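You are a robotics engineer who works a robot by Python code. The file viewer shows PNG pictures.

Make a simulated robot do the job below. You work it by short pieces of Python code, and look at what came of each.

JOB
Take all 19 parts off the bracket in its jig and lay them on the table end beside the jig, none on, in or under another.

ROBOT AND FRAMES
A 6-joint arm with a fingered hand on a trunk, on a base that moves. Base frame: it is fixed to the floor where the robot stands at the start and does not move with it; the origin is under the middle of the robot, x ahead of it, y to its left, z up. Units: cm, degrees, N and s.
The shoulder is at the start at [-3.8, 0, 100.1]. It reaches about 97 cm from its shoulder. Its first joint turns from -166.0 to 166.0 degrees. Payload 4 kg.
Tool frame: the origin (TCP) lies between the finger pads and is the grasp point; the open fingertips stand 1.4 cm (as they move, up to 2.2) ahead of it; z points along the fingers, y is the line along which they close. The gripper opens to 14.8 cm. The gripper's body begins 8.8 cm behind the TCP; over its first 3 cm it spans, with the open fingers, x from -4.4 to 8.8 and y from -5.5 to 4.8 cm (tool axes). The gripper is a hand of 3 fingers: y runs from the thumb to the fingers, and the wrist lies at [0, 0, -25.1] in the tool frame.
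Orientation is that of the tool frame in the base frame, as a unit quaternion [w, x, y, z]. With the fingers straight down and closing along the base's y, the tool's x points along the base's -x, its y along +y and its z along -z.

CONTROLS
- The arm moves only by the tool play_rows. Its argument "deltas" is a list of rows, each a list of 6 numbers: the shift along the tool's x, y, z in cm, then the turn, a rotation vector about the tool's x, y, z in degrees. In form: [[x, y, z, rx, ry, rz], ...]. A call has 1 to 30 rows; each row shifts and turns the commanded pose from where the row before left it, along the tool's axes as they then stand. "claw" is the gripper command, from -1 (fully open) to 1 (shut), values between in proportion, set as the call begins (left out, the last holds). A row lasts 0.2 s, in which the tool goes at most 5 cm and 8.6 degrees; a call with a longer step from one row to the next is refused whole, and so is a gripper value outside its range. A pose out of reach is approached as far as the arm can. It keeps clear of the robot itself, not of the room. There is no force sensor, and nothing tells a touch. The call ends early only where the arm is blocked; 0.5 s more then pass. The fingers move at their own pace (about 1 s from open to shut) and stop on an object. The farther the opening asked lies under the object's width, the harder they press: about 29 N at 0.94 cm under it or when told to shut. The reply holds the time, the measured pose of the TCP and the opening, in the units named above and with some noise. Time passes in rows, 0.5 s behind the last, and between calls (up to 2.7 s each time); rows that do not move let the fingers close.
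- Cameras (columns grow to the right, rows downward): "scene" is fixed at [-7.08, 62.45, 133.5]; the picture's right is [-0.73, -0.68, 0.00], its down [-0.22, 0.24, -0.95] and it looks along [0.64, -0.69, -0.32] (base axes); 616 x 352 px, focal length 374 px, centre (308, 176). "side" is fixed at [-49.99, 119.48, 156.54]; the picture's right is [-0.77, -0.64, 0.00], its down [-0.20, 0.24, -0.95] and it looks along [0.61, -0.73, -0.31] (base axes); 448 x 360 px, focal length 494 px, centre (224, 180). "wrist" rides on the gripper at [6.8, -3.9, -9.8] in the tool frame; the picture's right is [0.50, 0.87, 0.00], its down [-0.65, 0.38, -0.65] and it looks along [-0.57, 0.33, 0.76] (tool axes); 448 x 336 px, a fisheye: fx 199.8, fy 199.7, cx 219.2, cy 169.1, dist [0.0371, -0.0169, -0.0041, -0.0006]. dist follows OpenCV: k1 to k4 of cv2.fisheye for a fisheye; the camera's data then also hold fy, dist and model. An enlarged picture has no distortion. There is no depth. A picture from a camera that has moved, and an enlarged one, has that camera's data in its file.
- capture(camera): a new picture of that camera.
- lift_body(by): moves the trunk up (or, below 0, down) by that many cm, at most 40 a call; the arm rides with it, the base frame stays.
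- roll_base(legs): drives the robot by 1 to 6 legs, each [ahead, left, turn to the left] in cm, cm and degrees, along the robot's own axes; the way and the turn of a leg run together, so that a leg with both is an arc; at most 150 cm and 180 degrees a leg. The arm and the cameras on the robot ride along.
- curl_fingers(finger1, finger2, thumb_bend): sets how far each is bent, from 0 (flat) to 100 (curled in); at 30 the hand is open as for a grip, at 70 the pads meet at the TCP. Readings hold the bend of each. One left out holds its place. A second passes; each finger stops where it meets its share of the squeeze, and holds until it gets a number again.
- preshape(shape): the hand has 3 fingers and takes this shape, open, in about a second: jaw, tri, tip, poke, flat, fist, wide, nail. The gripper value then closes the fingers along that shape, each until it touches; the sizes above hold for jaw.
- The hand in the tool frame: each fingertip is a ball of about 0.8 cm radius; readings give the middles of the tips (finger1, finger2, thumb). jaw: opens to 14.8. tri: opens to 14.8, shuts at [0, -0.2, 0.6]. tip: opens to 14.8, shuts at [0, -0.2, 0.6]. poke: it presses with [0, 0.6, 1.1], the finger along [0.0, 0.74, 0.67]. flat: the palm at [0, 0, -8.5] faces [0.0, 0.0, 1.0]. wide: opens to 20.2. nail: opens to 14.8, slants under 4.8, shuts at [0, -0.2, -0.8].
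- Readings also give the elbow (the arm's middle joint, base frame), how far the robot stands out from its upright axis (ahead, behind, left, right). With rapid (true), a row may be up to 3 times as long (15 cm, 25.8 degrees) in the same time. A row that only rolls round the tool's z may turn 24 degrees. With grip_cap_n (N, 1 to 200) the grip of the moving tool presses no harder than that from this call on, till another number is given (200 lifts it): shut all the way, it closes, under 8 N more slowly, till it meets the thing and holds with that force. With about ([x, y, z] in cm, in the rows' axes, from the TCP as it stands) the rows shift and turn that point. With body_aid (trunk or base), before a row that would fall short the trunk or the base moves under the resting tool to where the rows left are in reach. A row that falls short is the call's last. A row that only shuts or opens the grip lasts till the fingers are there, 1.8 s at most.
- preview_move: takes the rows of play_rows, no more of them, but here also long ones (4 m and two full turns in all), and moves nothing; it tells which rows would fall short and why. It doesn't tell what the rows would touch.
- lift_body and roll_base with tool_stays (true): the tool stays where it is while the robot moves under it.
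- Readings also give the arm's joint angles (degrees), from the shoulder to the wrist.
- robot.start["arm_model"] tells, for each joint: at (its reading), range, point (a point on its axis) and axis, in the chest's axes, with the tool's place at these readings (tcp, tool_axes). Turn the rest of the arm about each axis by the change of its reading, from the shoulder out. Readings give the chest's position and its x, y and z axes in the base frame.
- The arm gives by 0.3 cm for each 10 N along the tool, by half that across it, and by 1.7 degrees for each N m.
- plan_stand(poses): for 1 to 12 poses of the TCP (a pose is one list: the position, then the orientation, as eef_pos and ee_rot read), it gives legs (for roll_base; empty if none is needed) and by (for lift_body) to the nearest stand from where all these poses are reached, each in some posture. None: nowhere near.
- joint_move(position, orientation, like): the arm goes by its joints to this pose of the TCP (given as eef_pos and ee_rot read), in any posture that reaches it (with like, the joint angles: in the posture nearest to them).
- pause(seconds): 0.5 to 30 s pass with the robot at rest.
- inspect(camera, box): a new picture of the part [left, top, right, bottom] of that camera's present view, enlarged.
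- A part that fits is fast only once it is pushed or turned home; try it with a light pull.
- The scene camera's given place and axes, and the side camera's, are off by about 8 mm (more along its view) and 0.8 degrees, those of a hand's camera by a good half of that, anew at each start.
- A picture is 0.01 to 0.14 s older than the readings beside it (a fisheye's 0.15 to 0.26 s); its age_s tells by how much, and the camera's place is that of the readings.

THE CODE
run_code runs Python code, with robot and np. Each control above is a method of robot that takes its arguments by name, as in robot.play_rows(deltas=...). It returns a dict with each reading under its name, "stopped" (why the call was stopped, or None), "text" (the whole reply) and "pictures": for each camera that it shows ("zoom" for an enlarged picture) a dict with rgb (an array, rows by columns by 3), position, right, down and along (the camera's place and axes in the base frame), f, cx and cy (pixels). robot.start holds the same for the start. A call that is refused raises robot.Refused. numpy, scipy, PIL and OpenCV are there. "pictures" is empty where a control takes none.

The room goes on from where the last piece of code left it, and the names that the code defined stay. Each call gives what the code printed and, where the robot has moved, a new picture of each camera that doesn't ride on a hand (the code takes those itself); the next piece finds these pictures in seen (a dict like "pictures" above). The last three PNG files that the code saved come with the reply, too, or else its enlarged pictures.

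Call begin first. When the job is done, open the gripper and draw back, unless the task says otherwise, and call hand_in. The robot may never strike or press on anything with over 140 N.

Request:
begin()

```text
The code runs in /workdir/runs/start0.
t: 0.0
eef_pos: [26.78, -21.76, 112.61]
ee_rot: [0.001, 0.0, 1.0, -0.001]
gripper_width: 14.78
shape: jaw
bend: [30.0, 30.0, 30.0]
fingertips: [[7.12, 4.08, 0.55], [-7.06, 4.12, 0.62], [0.07, -8.26, 0.58]]
joint angles: [44.0, -10.3, 0.0, 97.6, 7.9, 84.5, -134.2]
elbow: [1.29, 2.06, 137.44]
trunk travel left (down, up): [-15.0, 16.7]
robot x, y, heading: [-0.29, -0.02, 0.1]
stands out: [35.1, 31.6, 35.8, 30.9]
chest position: [-6.72, -0.04, 100.67]
chest axes: [[0.9806, 0.0, -0.196], [0.0, 1.0, 0.0], [0.196, 0.0, 0.9806]]
at 0 s; pictures: scene, side
```

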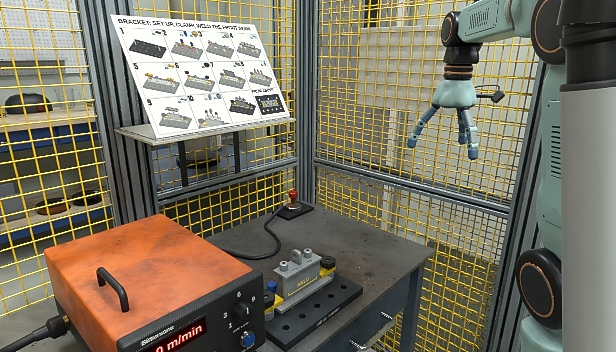

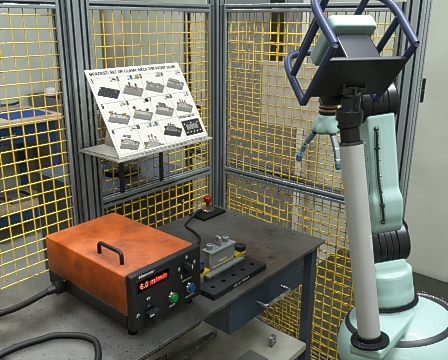

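```python
from PIL import Image
import json
def save(p,name):
    Image.fromarray(p['rgb']).save(name)
r=robot.inspect(camera='scene',box=[105,10,295,140]); save(r['pictures']['zoom'],'a.png'); print(r['pictures']['zoom']['rgb'].shape)
r=robot.inspect(camera='scene',box=[250,235,380,350]); save(r['pictures']['zoom'],'b.png')
r=robot.capture(camera='wrist'); save(r['pictures']['wrist'],'c.png')
print(r['text'])
print({k:v for k,v in robot.start.items() if k!='pictures'})
```

```text
(352, 616, 3)
taken
{'stopped': None, 'text': 't: 0.0\neef_pos: [26.78, -21.76, 112.61]\nee_rot: [0.001, 0.0, 1.0, -0.001]\ngripper_width: 14.78\nshape: jaw\nbend: [30.0, 30.0, 30.0]\nfingertips: [[7.12, 4.08, 0.55], [-7.06, 4.12, 0.62], [0.07, -8.26, 0.58]]\njoint angles: [44.0, -10.3, 0.0, 97.6, 7.9, 84.5, -134.2]\nelbow: [1.29, 2.06, 137.44]\ntrunk travel left (down, up): [-15.0, 16.7]\nrobot x, y, heading: [-0.29, -0.02, 0.1]\nstands out: [35.1, 31.6, 35.8, 30.9]\nchest position: [-6.72, -0.04, 100.67]\nchest axes: [[0.9806, 0.0, -0.196], [0.0, 1.0, 0.0], [0.196, 0.0, 0.9806]]', 't': 0.0, 'eef_pos': [26.78, -21.76, 112.61], 'ee_rot': [0.001, 0.0, 1.0, -0.001], 'gripper_width': 14.78, 'shape': 'jaw', 'bend': [30.0, 30.0, 30.0], 'fingertips': [[7.12, 4.08, 0.55], [-7.06, 4.12, 0.62], [0.07, -8.26, 0.58]], 'joint angles': [44.0, -10.3, 0.0, 97.6, 7.9, 84.5, -134.2], 'elbow': [1.29, 2.06, 137.44], 'trunk travel left (down, up)': [-15.0, 16.7], 'robot x, y, heading': [-0.29, -0.02, 0.1], 'stands out': [35.1, 31.6, 35.8, 30.9], 'chest position': [-6.72, -0.04, 100.67], 'chest axes': [[0.9806, 0.0, -0.196], [0.0, 1.0, 0.0], [0.196, 0.0, 0.9806]], 'arm_model': {'at': [43.95, -10.29, 0.0, 97.65, 7.87, 84.48, -134.15], 'range': [[-164.0, 164.0], [-84.0, 118.0], [0.0, 0.0], [2.0, 147.0], [-164.0, 164.0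], [-115.0, 115.0], [-172.0, 172.0]], 'point': [[3.0, 0.0, -16.75], [3.0, 0.0, 0.0], [1.56, 1.39, 11.05], [0.88, 2.04, 37.52], [8.71, -5.5, 41.82], [25.61, -21.8, 42.91], [26.98, -21.8, 36.04]], 'axis': [[0.0, 0.0, -1.0], [0.694, 0.7199, 0.0], [0.0, 0.0, 0.0], [0.694, 0.7199, 0.0], [0.7192, -0.6933, 0.0461], [0.6829, 0.7175, 0.1368], [0.1965, -0.0001, -0.9805]], 'slides': [False, False, False, False, False, False, False], 'tcp': [30.54, -21.8, 18.33], 'tool_axes': [[-0.9805, -0.0001, -0.1965], [-0.0001, 1.0, -0.0001], [0.1965, -0.0001, -0.9805]]}}
at 0 s; pictures: a.png, b.png, c.png
```

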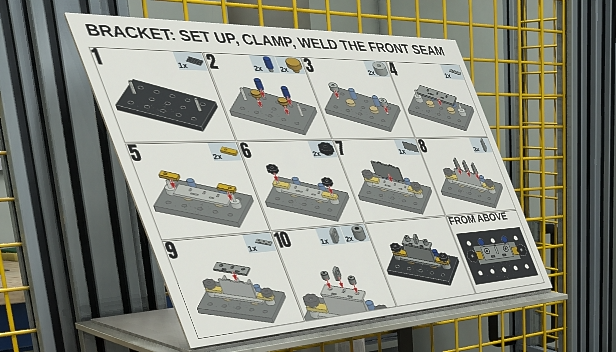

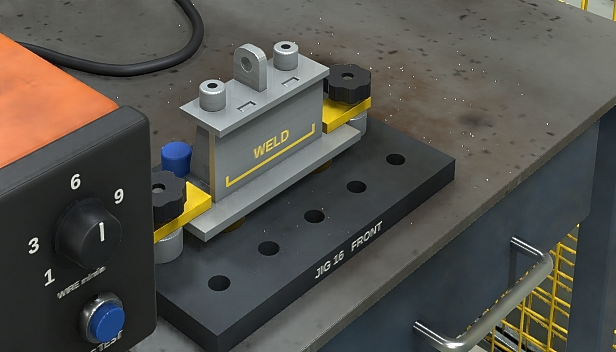

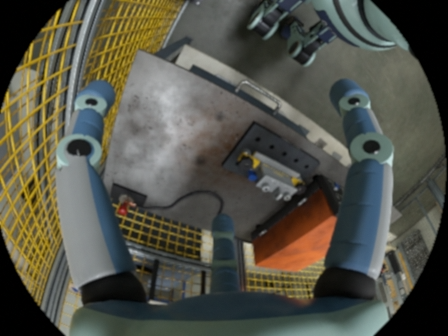

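```python
def zoom(cam,box,name,scale=2):
    r=robot.inspect(camera=cam,box=box); p=r['pictures']['zoom']
    im=Image.fromarray(p['rgb']); im=im.resize((im.width*scale,im.height*scale),Image.LANCZOS); im.save(name); return p
zoom('scene',[118,22,208,72],'a.png')
zoom('scene',[180,22,280,78],'b.png')
zoom('scene',[128,58,218,108],'c.png')
```

```text
at 0 s; pictures: a.png, b.png, c.png
```

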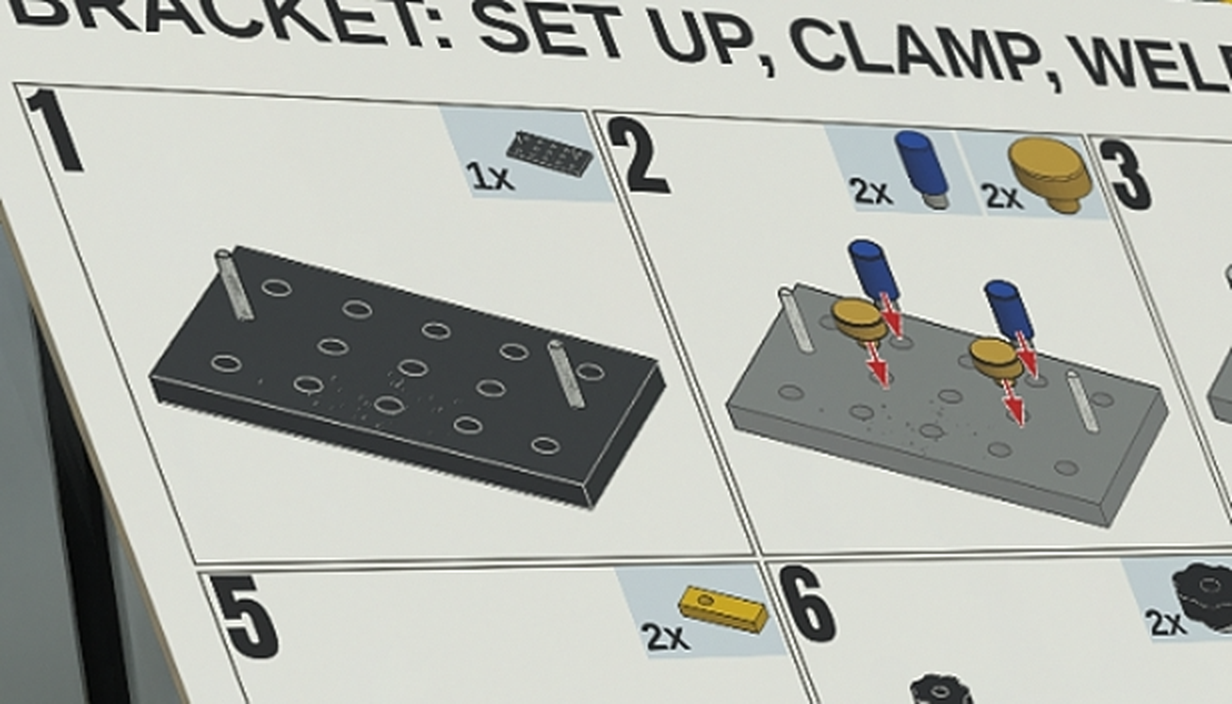

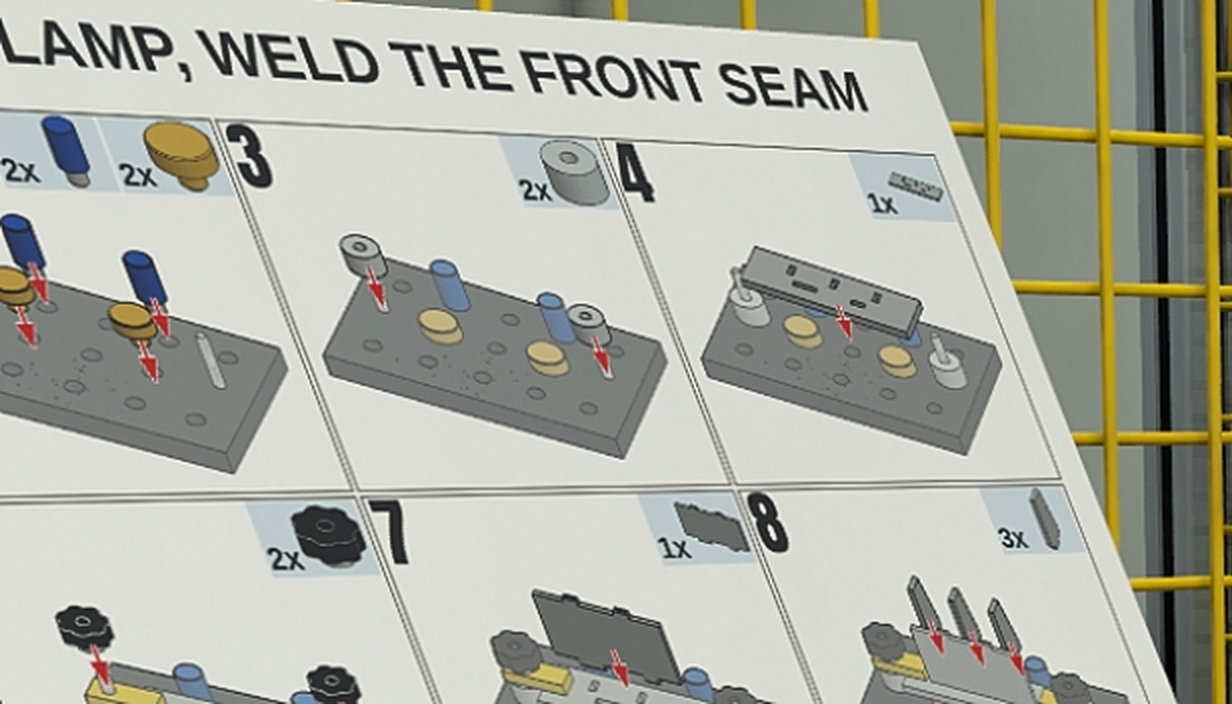

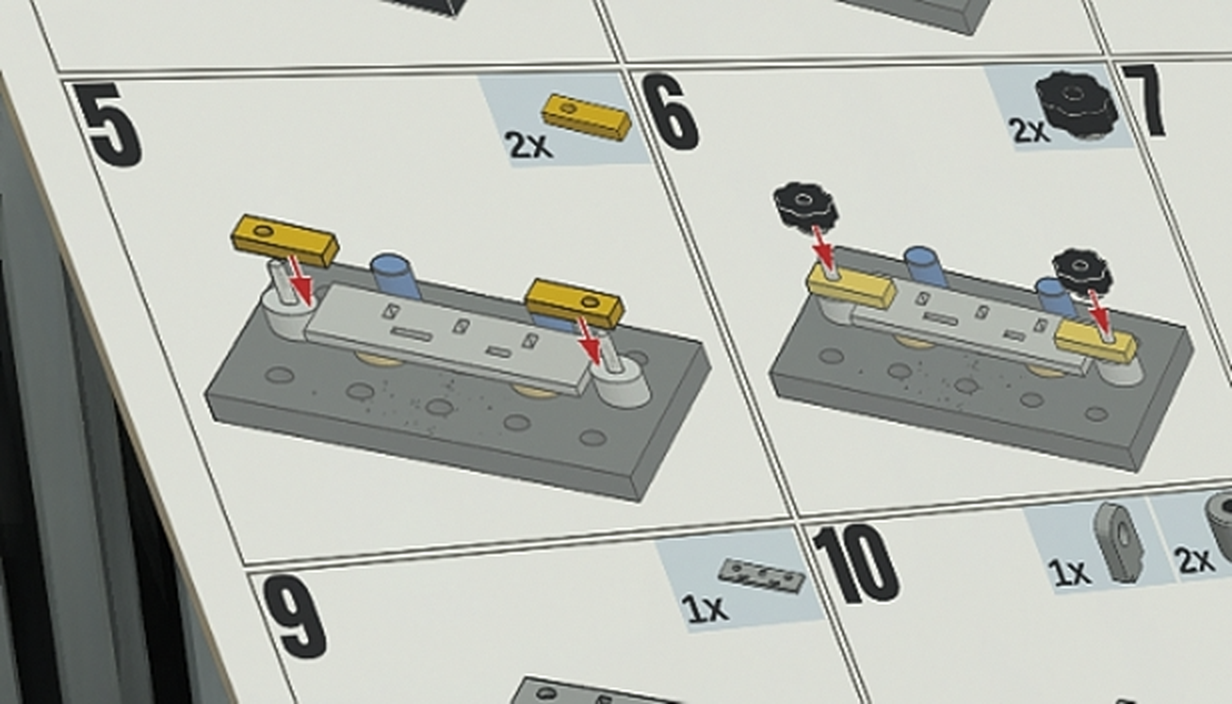

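```python
zoom('scene',[195,55,285,105],'a.png')
zoom('scene',[138,90,228,140],'b.png')
zoom('scene',[205,85,295,135],'c.png')
```

```text
at 0 s; pictures: a.png, b.png, c.png
```

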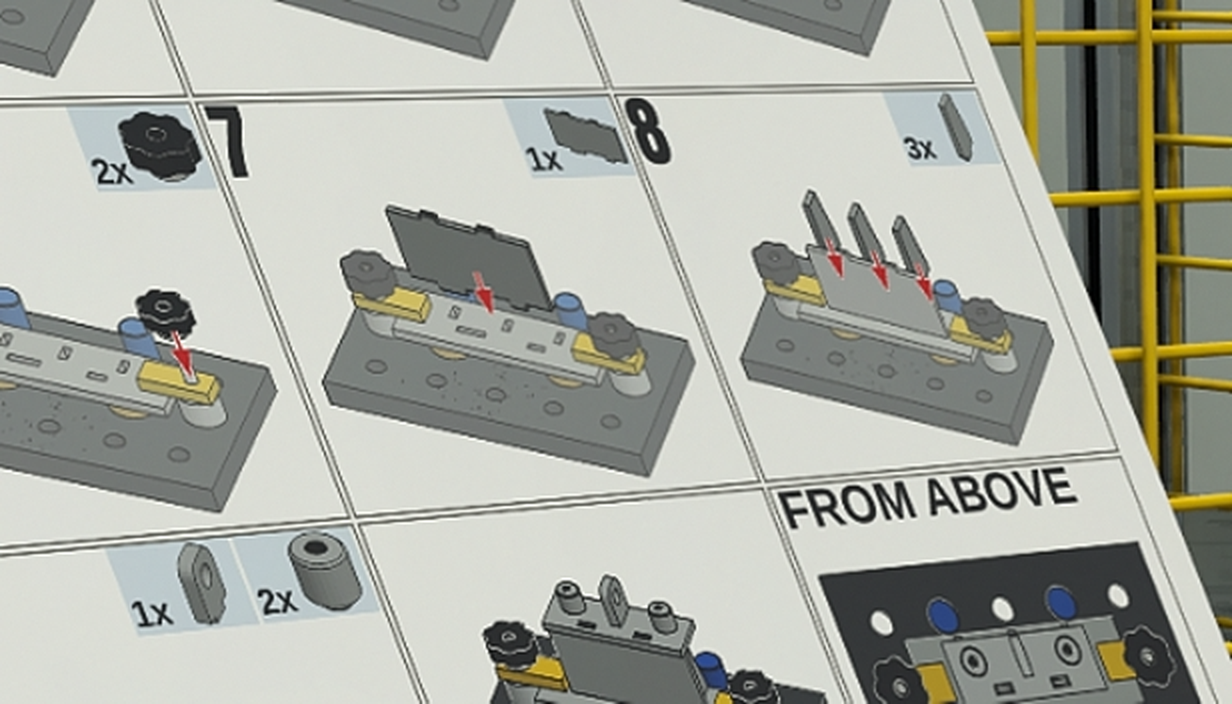

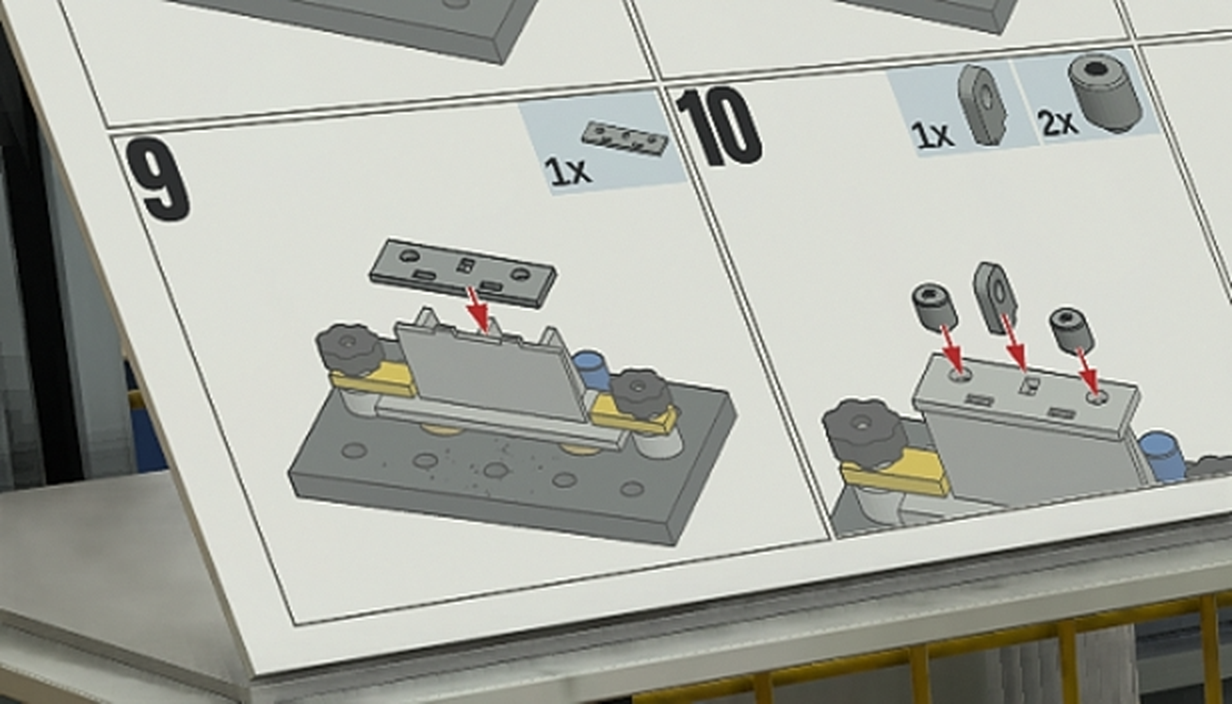

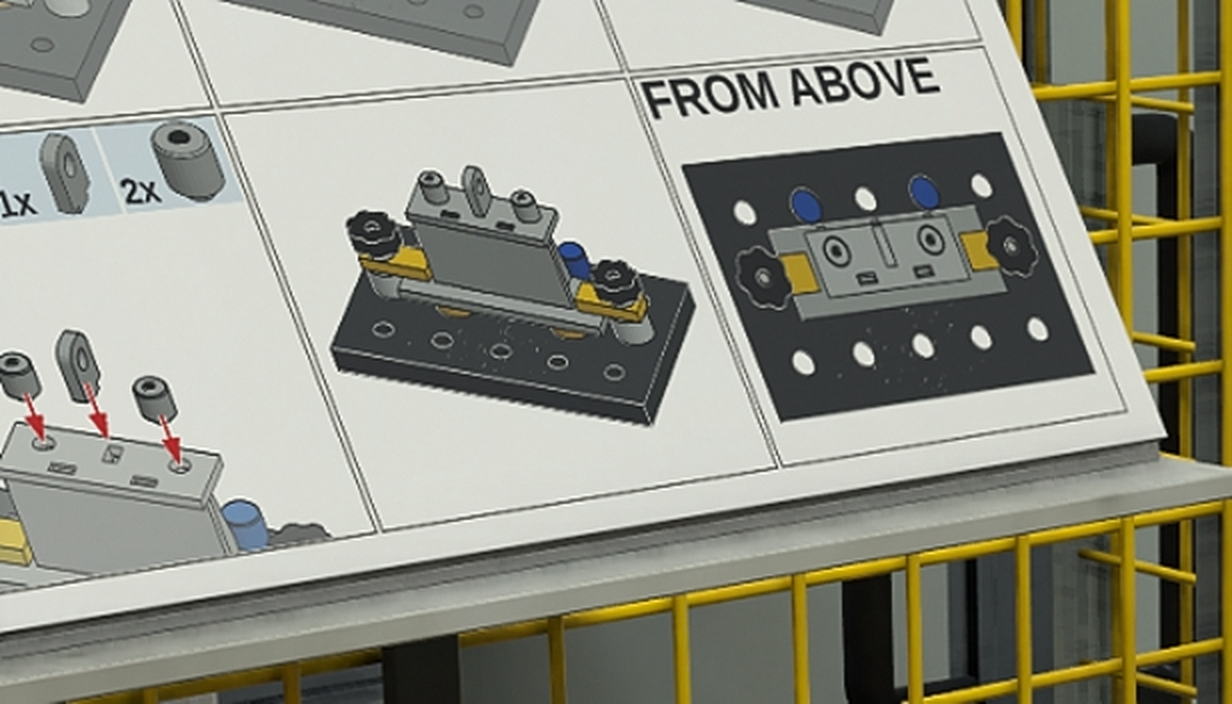

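```python
import time
pa=zoom('scene',[255,238,365,348],'a.png')
pb=zoom('side',[190,228,270,303],'b.png')
pc=zoom('wrist',[215,110,335,220],'c.png')
for p in (pa,pb,pc): print({k:v for k,v in p.items() if k!='rgb'},p['rgb'].shape)
p=robot.capture(camera='wrist')['pictures']['wrist'];print({k:v for k,v in p.items() if k!='rgb'},p['rgb'].shape)
for c in ('scene','side'):
    p=robot.start['pictures'][c];print({k:v for k,v in p.items() if k!='rgb'},p['rgb'].shape)
```

```text
{'position': array([ -7.08,  62.45, 133.5 ]), 'right': array([-0.7335, -0.6796,  0.    ]), 'down': array([-0.2191,  0.2365, -0.9466]), 'along': array([ 0.6434, -0.6944, -0.3224]), 'f': 1196.8, 'cx': 301.6, 'cy': -198.4, 'age_s': 0.081} (352, 616, 3)
{'position': array([-49.99, 119.48, 156.54]), 'right': array([-0.7665, -0.6423,  0.    ]), 'down': array([-0.1991,  0.2376, -0.9507]), 'along': array([ 0.6106, -0.7287, -0.31  ]), 'f': 2373.8, 'cx': 195.2, 'cy': -230.4, 'age_s': 0.064} (360, 448, 3)
{'position': array([ 19.89, -25.7 , 122.46]), 'right': array([-0.5002,  0.866 , -0.0012]), 'down': array([0.6545, 0.3789, 0.6542]), 'along': array([ 0.567 ,  0.3264, -0.7563]), 'f': 650.6, 'cx': 13.7, 'cy': 240.0, 'age_s': 0.238} (448, 448, 3)
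{'position': array([ 19.89, -25.7 , 122.46]), 'right': array([-0.5002,  0.866 , -0.0012]), 'down': array([0.6545, 0.3789, 0.6542]), 'along': array([ 0.567 ,  0.3264, -0.7563]), 'f': 199.8, 'cx': 219.2, 'cy': 169.1, 'fy': 199.7, 'dist': array([ 0.0371, -0.0169, -0.0041, -0.0006]), 'model': 'fisheye', 'age_s': 0.238} (336, 448, 3)
{'position': array([ -7.08,  62.45, 133.5 ]), 'right': array([-0.7335, -0.6796,  0.    ]), 'down': array([-0.2191,  0.2365, -0.9466]), 'along': array([ 0.6434, -0.6944, -0.3224]), 'f': 374.0, 'cx': 308.0, 'cy': 176.0, 'age_s': 0.081} (352, 616, 3)
{'position': array([-49.99, 119.48, 156.54]), 'right': array([-0.7665, -0.6423,  0.    ]), 'down': array([-0.1991,  0.2376, -0.9507]), 'along': array([ 0.6106, -0.7287, -0.31  ]), 'f': 494.5, 'cx': 224.0, 'cy': 180.0, 'age_s': 0.064} (360, 448, 3)
at 0 s; pictures: a.png, b.png, c.png
```

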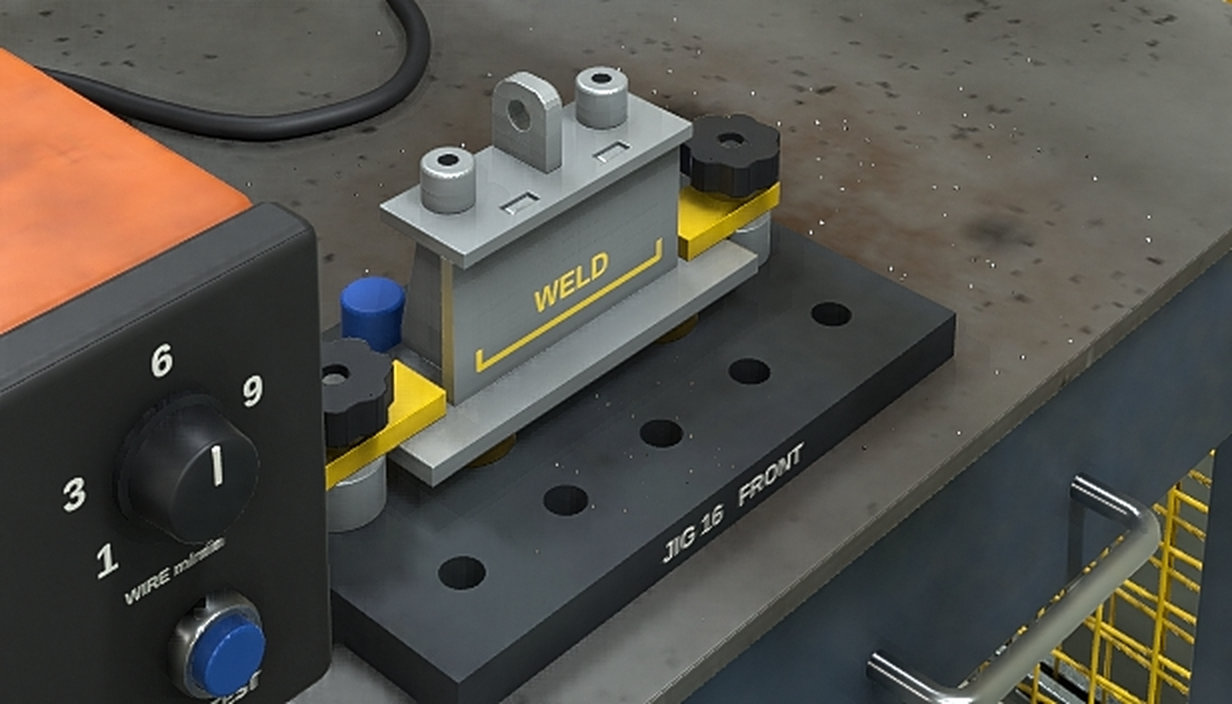

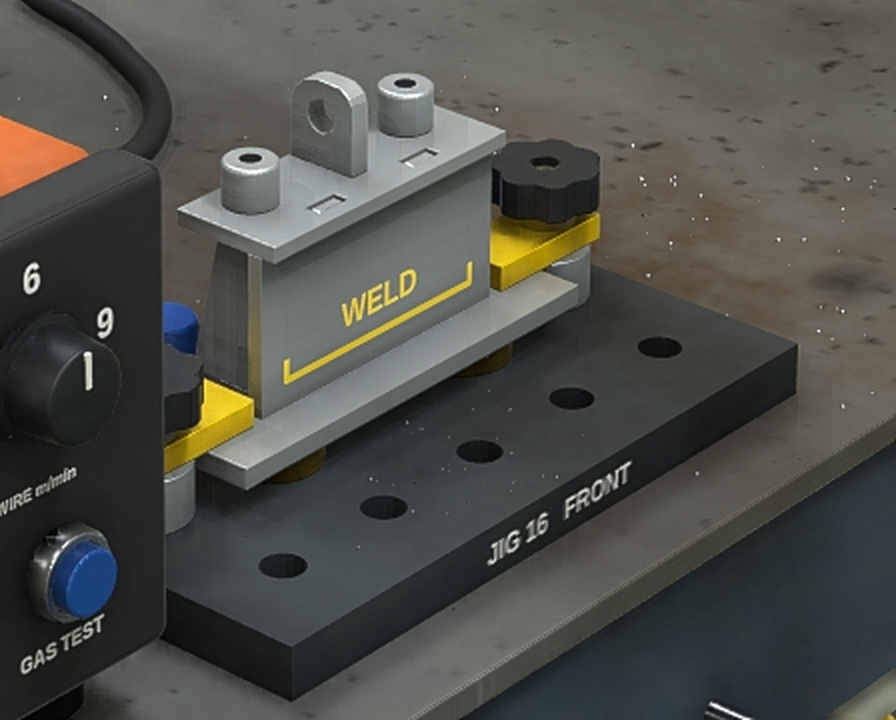

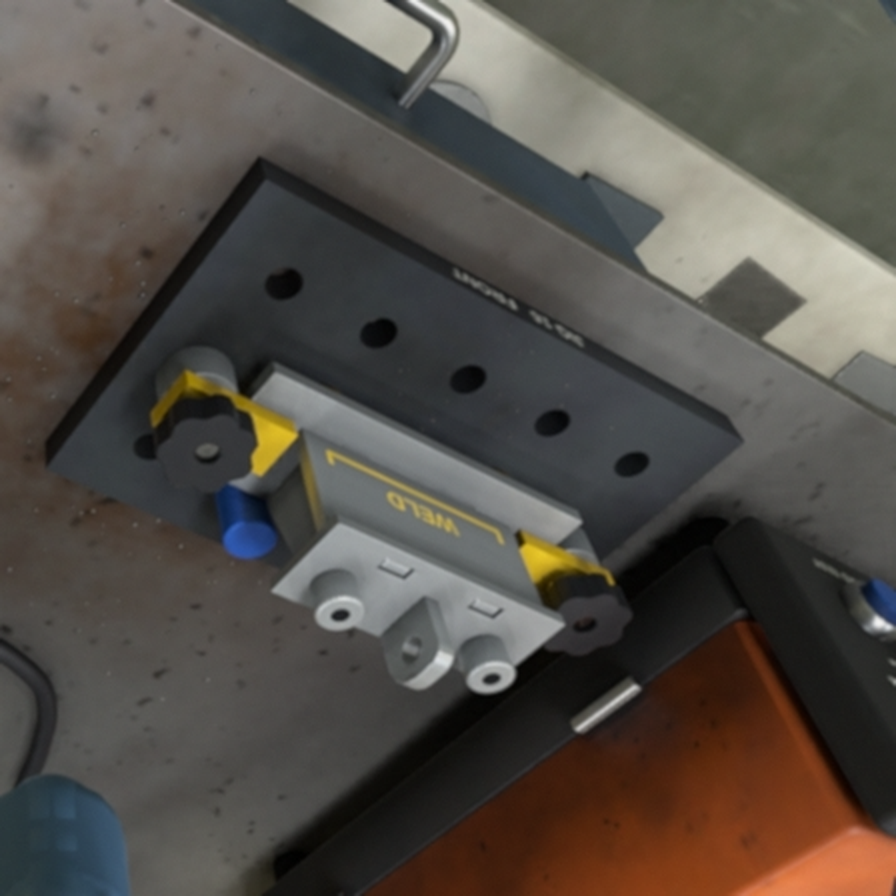

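```python
import cv2
from scipy.spatial.transform import Rotation as Rot
np.set_printoptions(precision=2,suppress=True,linewidth=150)
def ray(p,u,v,s=1):
    u=u/s;v=v/s
    if p.get('model')=='fisheye':
        K=np.array([[p['f'],0,p['cx']],[0,p['fy'],p['cy']],[0,0,1.]])
        x,y=cv2.fisheye.undistortPoints(np.array([[[u,v]]],float),K,np.array(p['dist'],float)).ravel()
    else:
        x=(u-p['cx'])/p['f'];y=(v-p['cy'])/p['f']
    d=x*np.array(p['right'])+y*np.array(p['down'])+np.array(p['along'])
    return np.array(p['position'],float),d/np.linalg.norm(d)
def tri(rays):
    A=np.zeros((3,3));b=np.zeros(3)
    for o,d in rays:
        M=np.eye(3)-np.outer(d,d);A+=M;b+=M@o
    X=np.linalg.solve(A,b)
    return X,np.array([np.linalg.norm(np.cross(X-o,d)) for o,d in rays])
def onz(r,z):
    o,d=r;return o+d*(z-o[2])/d[2]
pts={'h1':((462,572),(283,566),(631,464)),'h2':((565,500),(383,507),(552,423)),'h3':((661,433),(479,451),(468,379)),'h4':((749,371),(571,398),(378,332)),'h5':((830,314),(659,347),(284,284)),
'cFL':((459,682),(292,646),(742,440)),'cFR':((955,312),(797,343),(265,178)),'bossL':((448,159),(250,158),(490,678)),'bossR':((602,78),(405,82),(340,614)),'knobR':((731,138),(545,162),(206,452)),
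'tpFL':((465,256),(278,249),(565,620)),'tpFR':((692,124),(505,131),(338,522)),'bpFL':((434,467),(247,474),(581,520)),'bpFR':((758,257),(577,285),(273,368))}
for k,(a,b,c) in pts.items():
    print(k,*tri([ray(pa,*a,2),ray(pb,*b,2),ray(pc,*c,2)]),tri([ray(pa,*a,2),ray(pc,*c,2)])[0])
```

```text
h1 [39.96 17.7  77.12] [0.67 0.2  0.67] [40.03 17.82 76.94]
h2 [39.94 12.76 77.12] [0.65 0.22 0.6 ] [40.04 12.89 76.92]
h3 [39.92  7.78 77.12] [0.62 0.24 0.53] [40.04  7.91 76.91]
h4 [39.92  2.78 77.08] [0.62 0.27 0.47] [40.07  2.91 76.87]
h5 [39.91 -2.15 77.09] [0.61 0.32 0.38] [40.1  -2.02 76.86]
cFL [36.55 21.1  77.04] [0.69 0.2  0.75] [36.58 21.2  76.85]
cFR [36.46 -5.7  77.  ] [0.63 0.33 0.36] [36.65 -5.57 76.79]
bossL [46.65 11.75 87.38] [0.59 0.27 0.55] [46.78 11.91 87.18]
bossR [46.58  3.82 87.4 ] [0.55 0.31 0.44] [46.77  3.98 87.16]
knobR [45.55 -2.71 82.33] [0.59 0.33 0.38] [45.77 -2.57 82.09]
tpFL [43.69 13.72 85.69] [0.66 0.28 0.64] [43.82 13.89 85.47]
tpFR [43.77  1.83 85.71] [0.57 0.32 0.39] [43.96  1.99 85.48]
bpFL [42.64 16.44 79.04] [0.67 0.15 0.64] [42.71 16.53 78.92]
bpFR [42.64 -1.   79.  ] [0.61 0.31 0.46] [42.82 -0.86 78.73]
at 0 s; pictures: none, as the robot has not moved
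```

```python
pa=zoom('scene',[130,180,440,352],'a.png')
pb=zoom('side',[110,185,330,360],'b.png')
pc=robot.capture(camera='wrist')['pictures']['wrist']
Image.fromarray(pc['rgb']).resize((448*3,336*3),Image.LANCZOS).save('c.png')
```

```text
at 0 s; pictures: a.png, b.png, c.png
```

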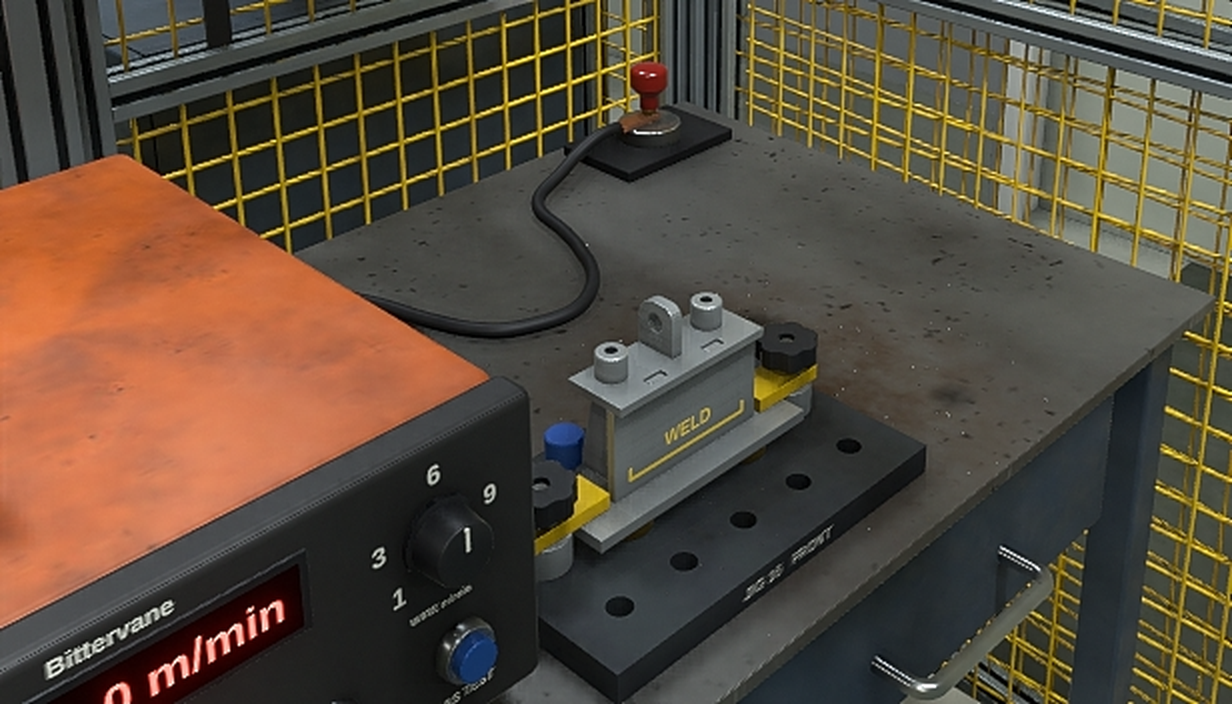

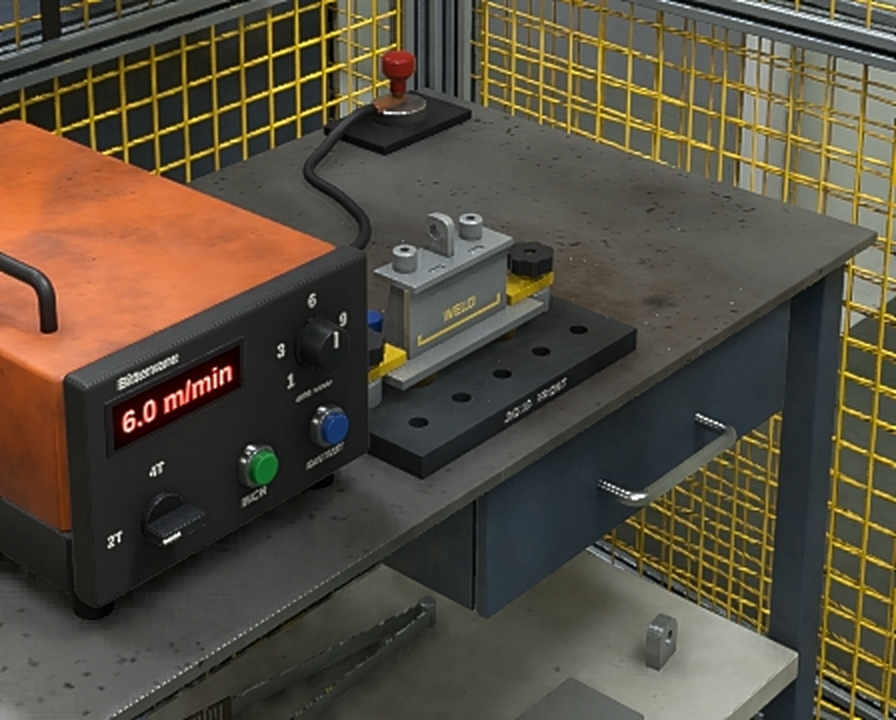

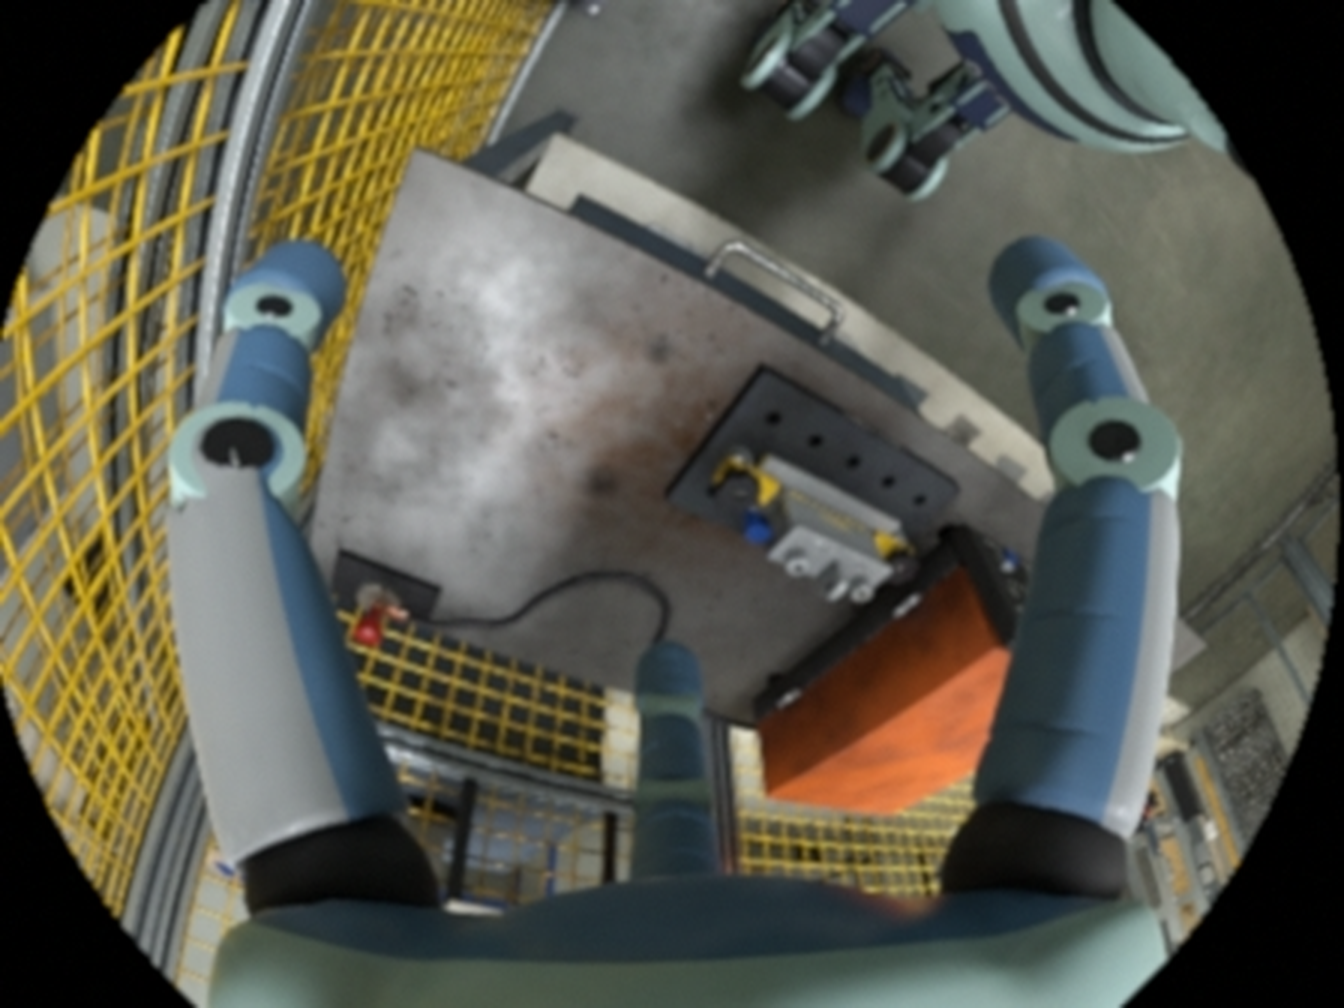

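```python
print('table FR',tri([ray(pa,1215,297,2),ray(pb,878,232,2),ray(pc,415,152,3)]))
print('welder top front',tri([ray(pa,490,378,2),ray(pb,335,246,2),ray(pc,1008,645,3)]))
print('welder top back',tri([ray(pa,125,155,2),ray(pb,18,120,2)]))
print('welder bot front',tri([ray(pa,535,665,2),ray(pb,367,455,2),ray(pc,950,527,3)]))
for n,uv in dict(cab1=(520,612),cab2=(560,582),cab3=(610,574),cab4=(660,595),cab5=(660,640),pl1=(340,552),pl2=(440,588),edge=(315,520),edgef=(620,240),back=(560,675),wb=(760,705),wf=(935,545)).items():
    print(n,onz(ray(pc,*uv,3),75))
R0=np.diag([-1.,1,-1])
def Ryaw(y): return Rot.from_euler('z',y,degrees=True).as_matrix()@R0
def q2R(q): return Rot.from_quat([q[1],q[2],q[3],q[0]]).as_matrix()
def R2q(R):
    x,y,z,w=Rot.from_matrix(R).as_quat(); return [w,x,y,z]
class S: pass
S.p=np.array(robot.start['eef_pos']);S.R=Ryaw(0);S.last=robot.start
def yaw_of(R): return np.degrees(np.arctan2(-R[0,1],R[1,1]))
def rep(r,tag=''):
    p=np.array(r['eef_pos']);R=q2R(r['ee_rot'])
    e=Rot.from_matrix(R@S.R.T).as_rotvec(degrees=True)
    print(tag,'t',r['t'],'p',p,'err',p-S.p,'rot',e,'yaw %.1f'%yaw_of(R),'w',r['gripper_width'],'bend',r['bend'],'j7',r['joint angles'][-1],'STOP:'+str(r['stopped']) if r['stopped'] else '')
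def rows_to(p0,R0_,p,R,step,rstep):
    d=p-p0; rv=Rot.from_matrix(R0_.T@R).as_rotvec(degrees=True)
    n=max(1,int(np.ceil(max(np.linalg.norm(d)/step,np.linalg.norm(rv)/rstep)-1e-9)))
    rows=[];Rc=R0_.copy();dR=Rot.from_rotvec(rv/n,degrees=True).as_matrix()
    for i in range(n):
        rows.append([float(x) for x in list(Rc.T@(d/n))+list(rv/n)]);Rc=Rc@dR
    return rows
def play(rows,quiet=False,**kw):
    for i in range(0,len(rows),30):
        ch=rows[i:i+30]
        r=robot.play_rows(deltas=ch,**kw);S.last=r
        for row in ch:
            S.p=S.p+S.R@np.array(row[:3]);S.R=S.R@Rot.from_rotvec(row[3:],degrees=True).as_matrix()
        if r['stopped']:
            rep(r,'!!');print(r['text']);S.p=np.array(r['eef_pos']);S.R=q2R(r['ee_rot']);raise RuntimeError('stopped')
    if not quiet: rep(r)
    return r
def go(p=None,R=None,step=3.0,rstep=7,quiet=False,**kw):
    p=S.p if p is None else np.array(p,float)
    R=S.R if R is None else (Ryaw(R) if np.isscalar(R) else R)
    return play(rows_to(S.p,S.R,p,R,step,rstep),quiet=quiet,**kw)
def rel(d,**kw): return go(S.p+np.array(d,float),**kw)
def prev(p,R):
    R=Ryaw(R) if np.isscalar(R) else R
    rows=rows_to(S.p,S.R,np.array(p,float),R,20,30)
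    return robot.preview_move(deltas=rows)['text']
print(prev([45,-5,100],0))
print(robot.plan_stand(poses=[[45,18,80]+R2q(Ryaw(0)),[40,-35,76]+R2q(Ryaw(0)),[62,-35,76]+R2q(Ryaw(0)),[38,-10,76]+R2q(Ryaw(0)),[45,8,100]+R2q(Ryaw(0))])['text'])
```

```text
table FR (array([ 33.15, -39.99,  74.59]), array([0.49, 0.82, 0.35]))
welder top front (array([41.05, 24.85, 93.88]), array([0.7 , 0.5 , 1.19]))
welder top back (array([76.88, 25.1 , 94.88]), array([0.02, 0.02]))
welder bot front (array([40.25, 23.57, 77.16]), array([0.5 , 0.36, 0.17]))
cab1 [ 79.48 -11.55  75.  ]
cab2 [71.48 -9.39 75.  ]
cab3 [67.16 -4.88 75.  ]
cab4 [67.46  2.04 75.  ]
cab5 [75.36  6.63 75.  ]
pl1 [ 81.47 -35.53  75.  ]
pl2 [ 80.65 -22.08  75.  ]
edge [ 77.62 -39.48  75.  ]
edgef [ 32.76 -21.77  75.  ]
back [90.22 -1.4  75.  ]
wb [82.71 28.9  75.  ]
wf [44.07 26.31 75.  ]
every row is in reach
fingertips at the last pose, as now bent (base frame): [[37.9, -0.9, 99.5], [52.1, -0.9, 99.5], [45.0, -13.2, 99.5]]
legs: [[15.0, 0.0, 0.0]]
by: 0.0
at 0 s; pictures: scene, side
```

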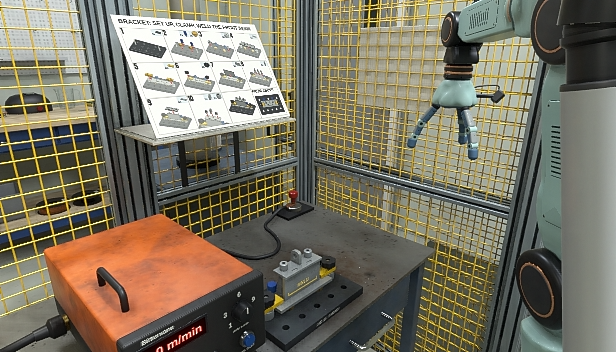

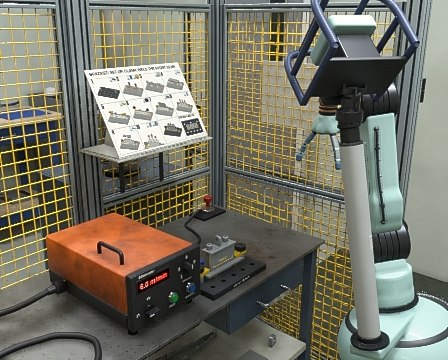

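```python
for p in ([45,18,80],[51,13,78],[38,-10,75.5],[38,-35,75.5],[50,-35,75.5],[55,-30,75.5],[60,-25,75.5],[60,-10,75.5],[60,-32,75.5]):
    print(p,prev(p,0).split('fingertips')[0])
```

```text
[45, 18, 80] every row is in reach

[51, 13, 78] every row is in reach

[38, -10, 75.5] every row is in reach

[38, -35, 75.5] every row is in reach

[50, -35, 75.5] every row is in reach

[55, -30, 75.5] every row is in reach

[60, -25, 75.5] every row is in reach

[60, -10, 75.5] every row is in reach

[60, -32, 75.5] every row is in reach
at 0 s; pictures: scene, side
```

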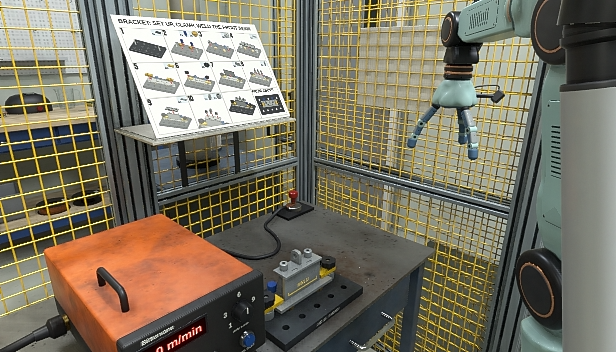

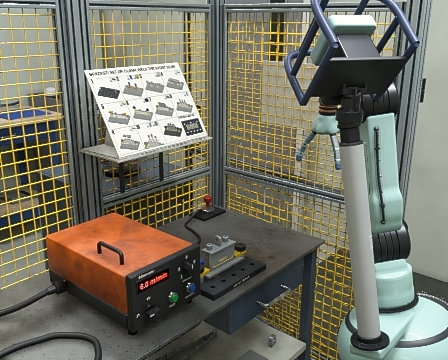

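```python
go([45,-8,102],0)
def proj(p,X):
    X=np.atleast_2d(X).astype(float)-np.array(p['position'])
    c=np.stack([X@np.array(p['right']),X@np.array(p['down']),X@np.array(p['along'])],1)
    if p.get('model')=='fisheye':
        r=np.hypot(c[:,0],c[:,1]);th=np.arctan2(r,c[:,2]);k=p['dist']
        td=th*(1+k[0]*th**2+k[1]*th**4+k[2]*th**6+k[3]*th**8)
        s=td/np.maximum(r,1e-9)
        return np.stack([p['f']*c[:,0]*s+p['cx'],p['fy']*c[:,1]*s+p['cy']],1)
    return np.stack([p['f']*c[:,0]/c[:,2]+p['cx'],p['f']*c[:,1]/c[:,2]+p['cy']],1)
CAM={c:robot.start['pictures'][c] for c in('scene','side')}
def zat(cam,X,half):
    P=CAM[cam];u,v=proj(P,X)[0]; h=half*P['f']/((np.array(X)-P['position'])@P['along'])
    H,W=P['rgb'].shape[:2]
    box=[max(0,u-h),max(0,v-h),min(W,u+h),min(H,v+h)]
    return robot.inspect(camera=cam,box=[int(round(b)) for b in box])['pictures']['zoom']
def sq(p):
    a=p['rgb'];h,w=a.shape[:2];m=min(h,w);return a[(h-m)//2:(h+m)//2,(w-m)//2:(w+m)//2]
def grid(ims,name,cols=3,size=None):
    size=size or 440
    ims=[Image.fromarray(i) for i in ims]
    ims=[i.resize((int(i.width*size/i.height),size),Image.LANCZOS) for i in ims]
    w=max(i.width for i in ims);rows=(len(ims)+cols-1)//cols
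    G=Image.new('RGB',(w*min(cols,len(ims)),size*rows))
    for k,i in enumerate(ims):G.paste(i,((k%cols)*w,(k//cols)*size))
    G.save(name)
ims=[]
Z=[[0]*6]
for c in (-1,0,0.35,0.6,0.8,1):
    r=play(Z*3,claw=c,grip_cap_n=10);print(r['fingertips'])
    ims.append(sq(zat('scene',S.p+[0,0,7],12)))
grid(ims,'a.png')
```

```text
t 2.3 p [ 45.06  -8.07 102.  ] err [ 0.06 -0.07  0.  ] rot [-0.23  0.    0.  ] yaw -0.0 w 14.78 bend [30.0, 30.0, 30.0] j7 -101.0 
 t 3.0 p [ 45.03  -8.09 102.02] err [ 0.03 -0.09  0.02] rot [-0.11 -0.11  0.  ] yaw -0.0 w 14.78 bend [30.0, 30.0, 30.0] j7 -101.2 
[[7.12, 4.08, 0.55], [-7.06, 4.12, 0.62], [0.07, -8.26, 0.58]]
 t 5.2 p [ 45.03  -8.09 102.02] err [ 0.03 -0.09  0.02] rot [-0.11 -0.11  0.  ] yaw -0.0 w 7.39 bend [50.0, 50.0, 50.0] j7 -101.2 
[[3.87, 2.2, 0.62], [-3.89, 2.18, 0.58], [0.07, -4.47, 0.61]]
 t 6.4 p [ 45.03  -8.09 102.02] err [ 0.03 -0.09  0.02] rot [-0.11 -0.11  0.  ] yaw -0.0 w 4.86 bend [57.0, 57.0, 57.0] j7 -101.2 
[[2.85, 1.6, 0.7], [-2.76, 1.55, 0.53], [-0.01, -3.27, 0.61]]
 t 8.0 p [ 45.03  -8.09 102.02] err [ 0.03 -0.09  0.02] rot [-0.11 -0.11  0.  ] yaw -0.0 w 2.84 bend [62.0, 62.0, 62.0] j7 -101.2 
[[1.88, 1.06, 0.57], [-1.84, 1.06, 0.58], [0.01, -2.32, 0.51]]
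 t 9.4 p [ 45.03  -8.09 102.02] err [ 0.03 -0.09  0.02] rot [-0.11 -0.11  0.  ] yaw -0.0 w 1.51 bend [67.0, 67.0, 66.0] j7 -101.2 
[[1.18, 0.71, 0.47], [-1.16, 0.68, 0.48], [0.01, -1.48, 0.45]]
 t 10.7 p [ 45.03  -8.09 102.02] err [ 0.03 -0.09  0.02] rot [-0.11 -0.11  0.  ] yaw -0.0 w 0.0 bend [70.0, 70.0, 70.0] j7 -101.2 
[[0.7, 0.38, 0.57], [-0.6, 0.45, 0.61], [-0.02, -0.65, 0.55]]
at 11 s; pictures: scene, side, a.png
```

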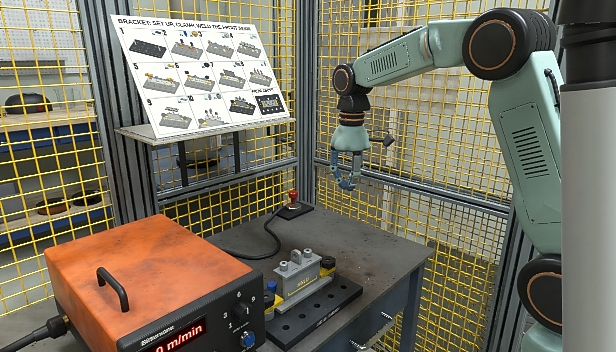

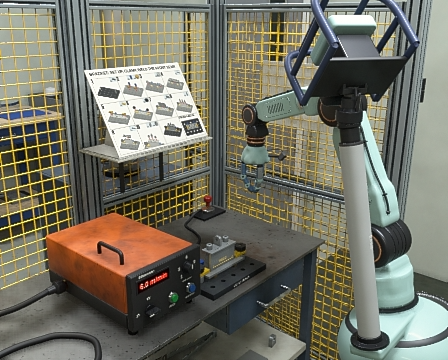

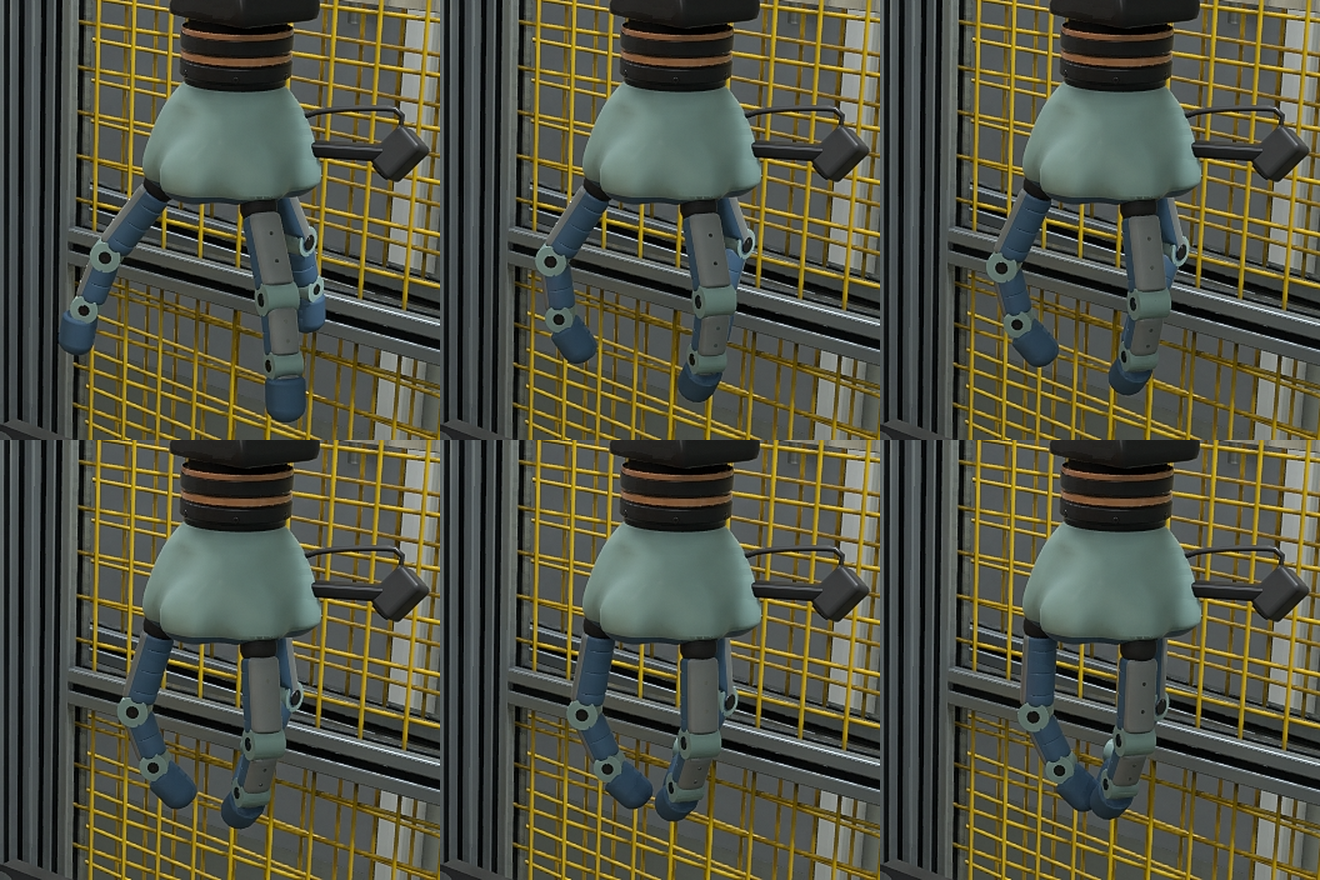

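```python
ims=[]
for sh in ('tip','nail'):
    r=robot.preshape(shape=sh);print(sh,r['fingertips'])
    for c in (0.35,0.7,0.9):
        r=play(Z*4,claw=c);print(r['fingertips'])
        ims.append(sq(zat('scene',S.p+[0,0,4],8)))
grid(ims,'a.png')
r=robot.preshape(shape='jaw')
```

```text
tip [[6.68, 3.78, 0.78], [-6.67, 3.83, 0.8], [0.01, -7.9, 0.75]]
 t 14.4 p [ 45.03  -8.09 102.02] err [ 0.03 -0.09  0.02] rot [-0.11 -0.11  0.  ] yaw -0.0 w 4.83 bend [57.0, 57.0, 57.0] j7 -101.2 
[[2.71, 1.61, 0.6], [-2.79, 1.61, 0.58], [0.0, -3.22, 0.6]]
 t 16.0 p [ 45.03  -8.09 102.02] err [ 0.03 -0.09  0.02] rot [-0.11 -0.11  0.  ] yaw -0.0 w 2.2 bend [65.0, 65.0, 64.0] j7 -101.2 
[[1.65, 0.85, 0.48], [-1.6, 0.91, 0.57], [0.01, -1.9, 0.58]]
 t 17.6 p [ 45.03  -8.09 102.02] err [ 0.03 -0.09  0.02] rot [-0.11 -0.11  0.  ] yaw -0.0 w 0.68 bend [68.0, 68.0, 68.0] j7 -101.2 
[[0.99, 0.55, 0.58], [-0.91, 0.45, 0.57], [-0.02, -1.25, 0.64]]
nail [[6.86, 3.99, 0.78], [-6.82, 3.97, 0.65], [0.01, -7.93, 0.74]]
 t 21.4 p [ 45.03  -8.09 102.02] err [ 0.03 -0.09  0.02] rot [-0.11 -0.11  0.  ] yaw -0.0 w 4.85 bend [61.0, 60.0, 49.0] j7 -101.2 
[[2.85, 1.57, -0.78], [-2.78, 1.58, -0.83], [-0.05, -3.21, -0.77]]
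 t 23.0 p [ 45.03  -8.09 102.02] err [ 0.03 -0.09  0.02] rot [-0.11 -0.11  0.  ] yaw -0.0 w 2.11 bend [70.0, 70.0, 57.0] j7 -101.2 
[[1.57, 1.02, -0.85], [-1.58, 0.89, -0.81], [0.11, -1.92, -0.82]]
 t 24.6 p [ 45.03  -8.09 102.02] err [ 0.03 -0.09  0.02] rot [-0.11 -0.11  0.  ] yaw -0.0 w 0.73 bend [73.0, 73.0, 61.0] j7 -101.2 
[[1.0, 0.55, -0.93], [-1.04, 0.64, -0.87], [-0.05, -1.28, -0.83]]
at 26 s; pictures: scene, side, a.png
```

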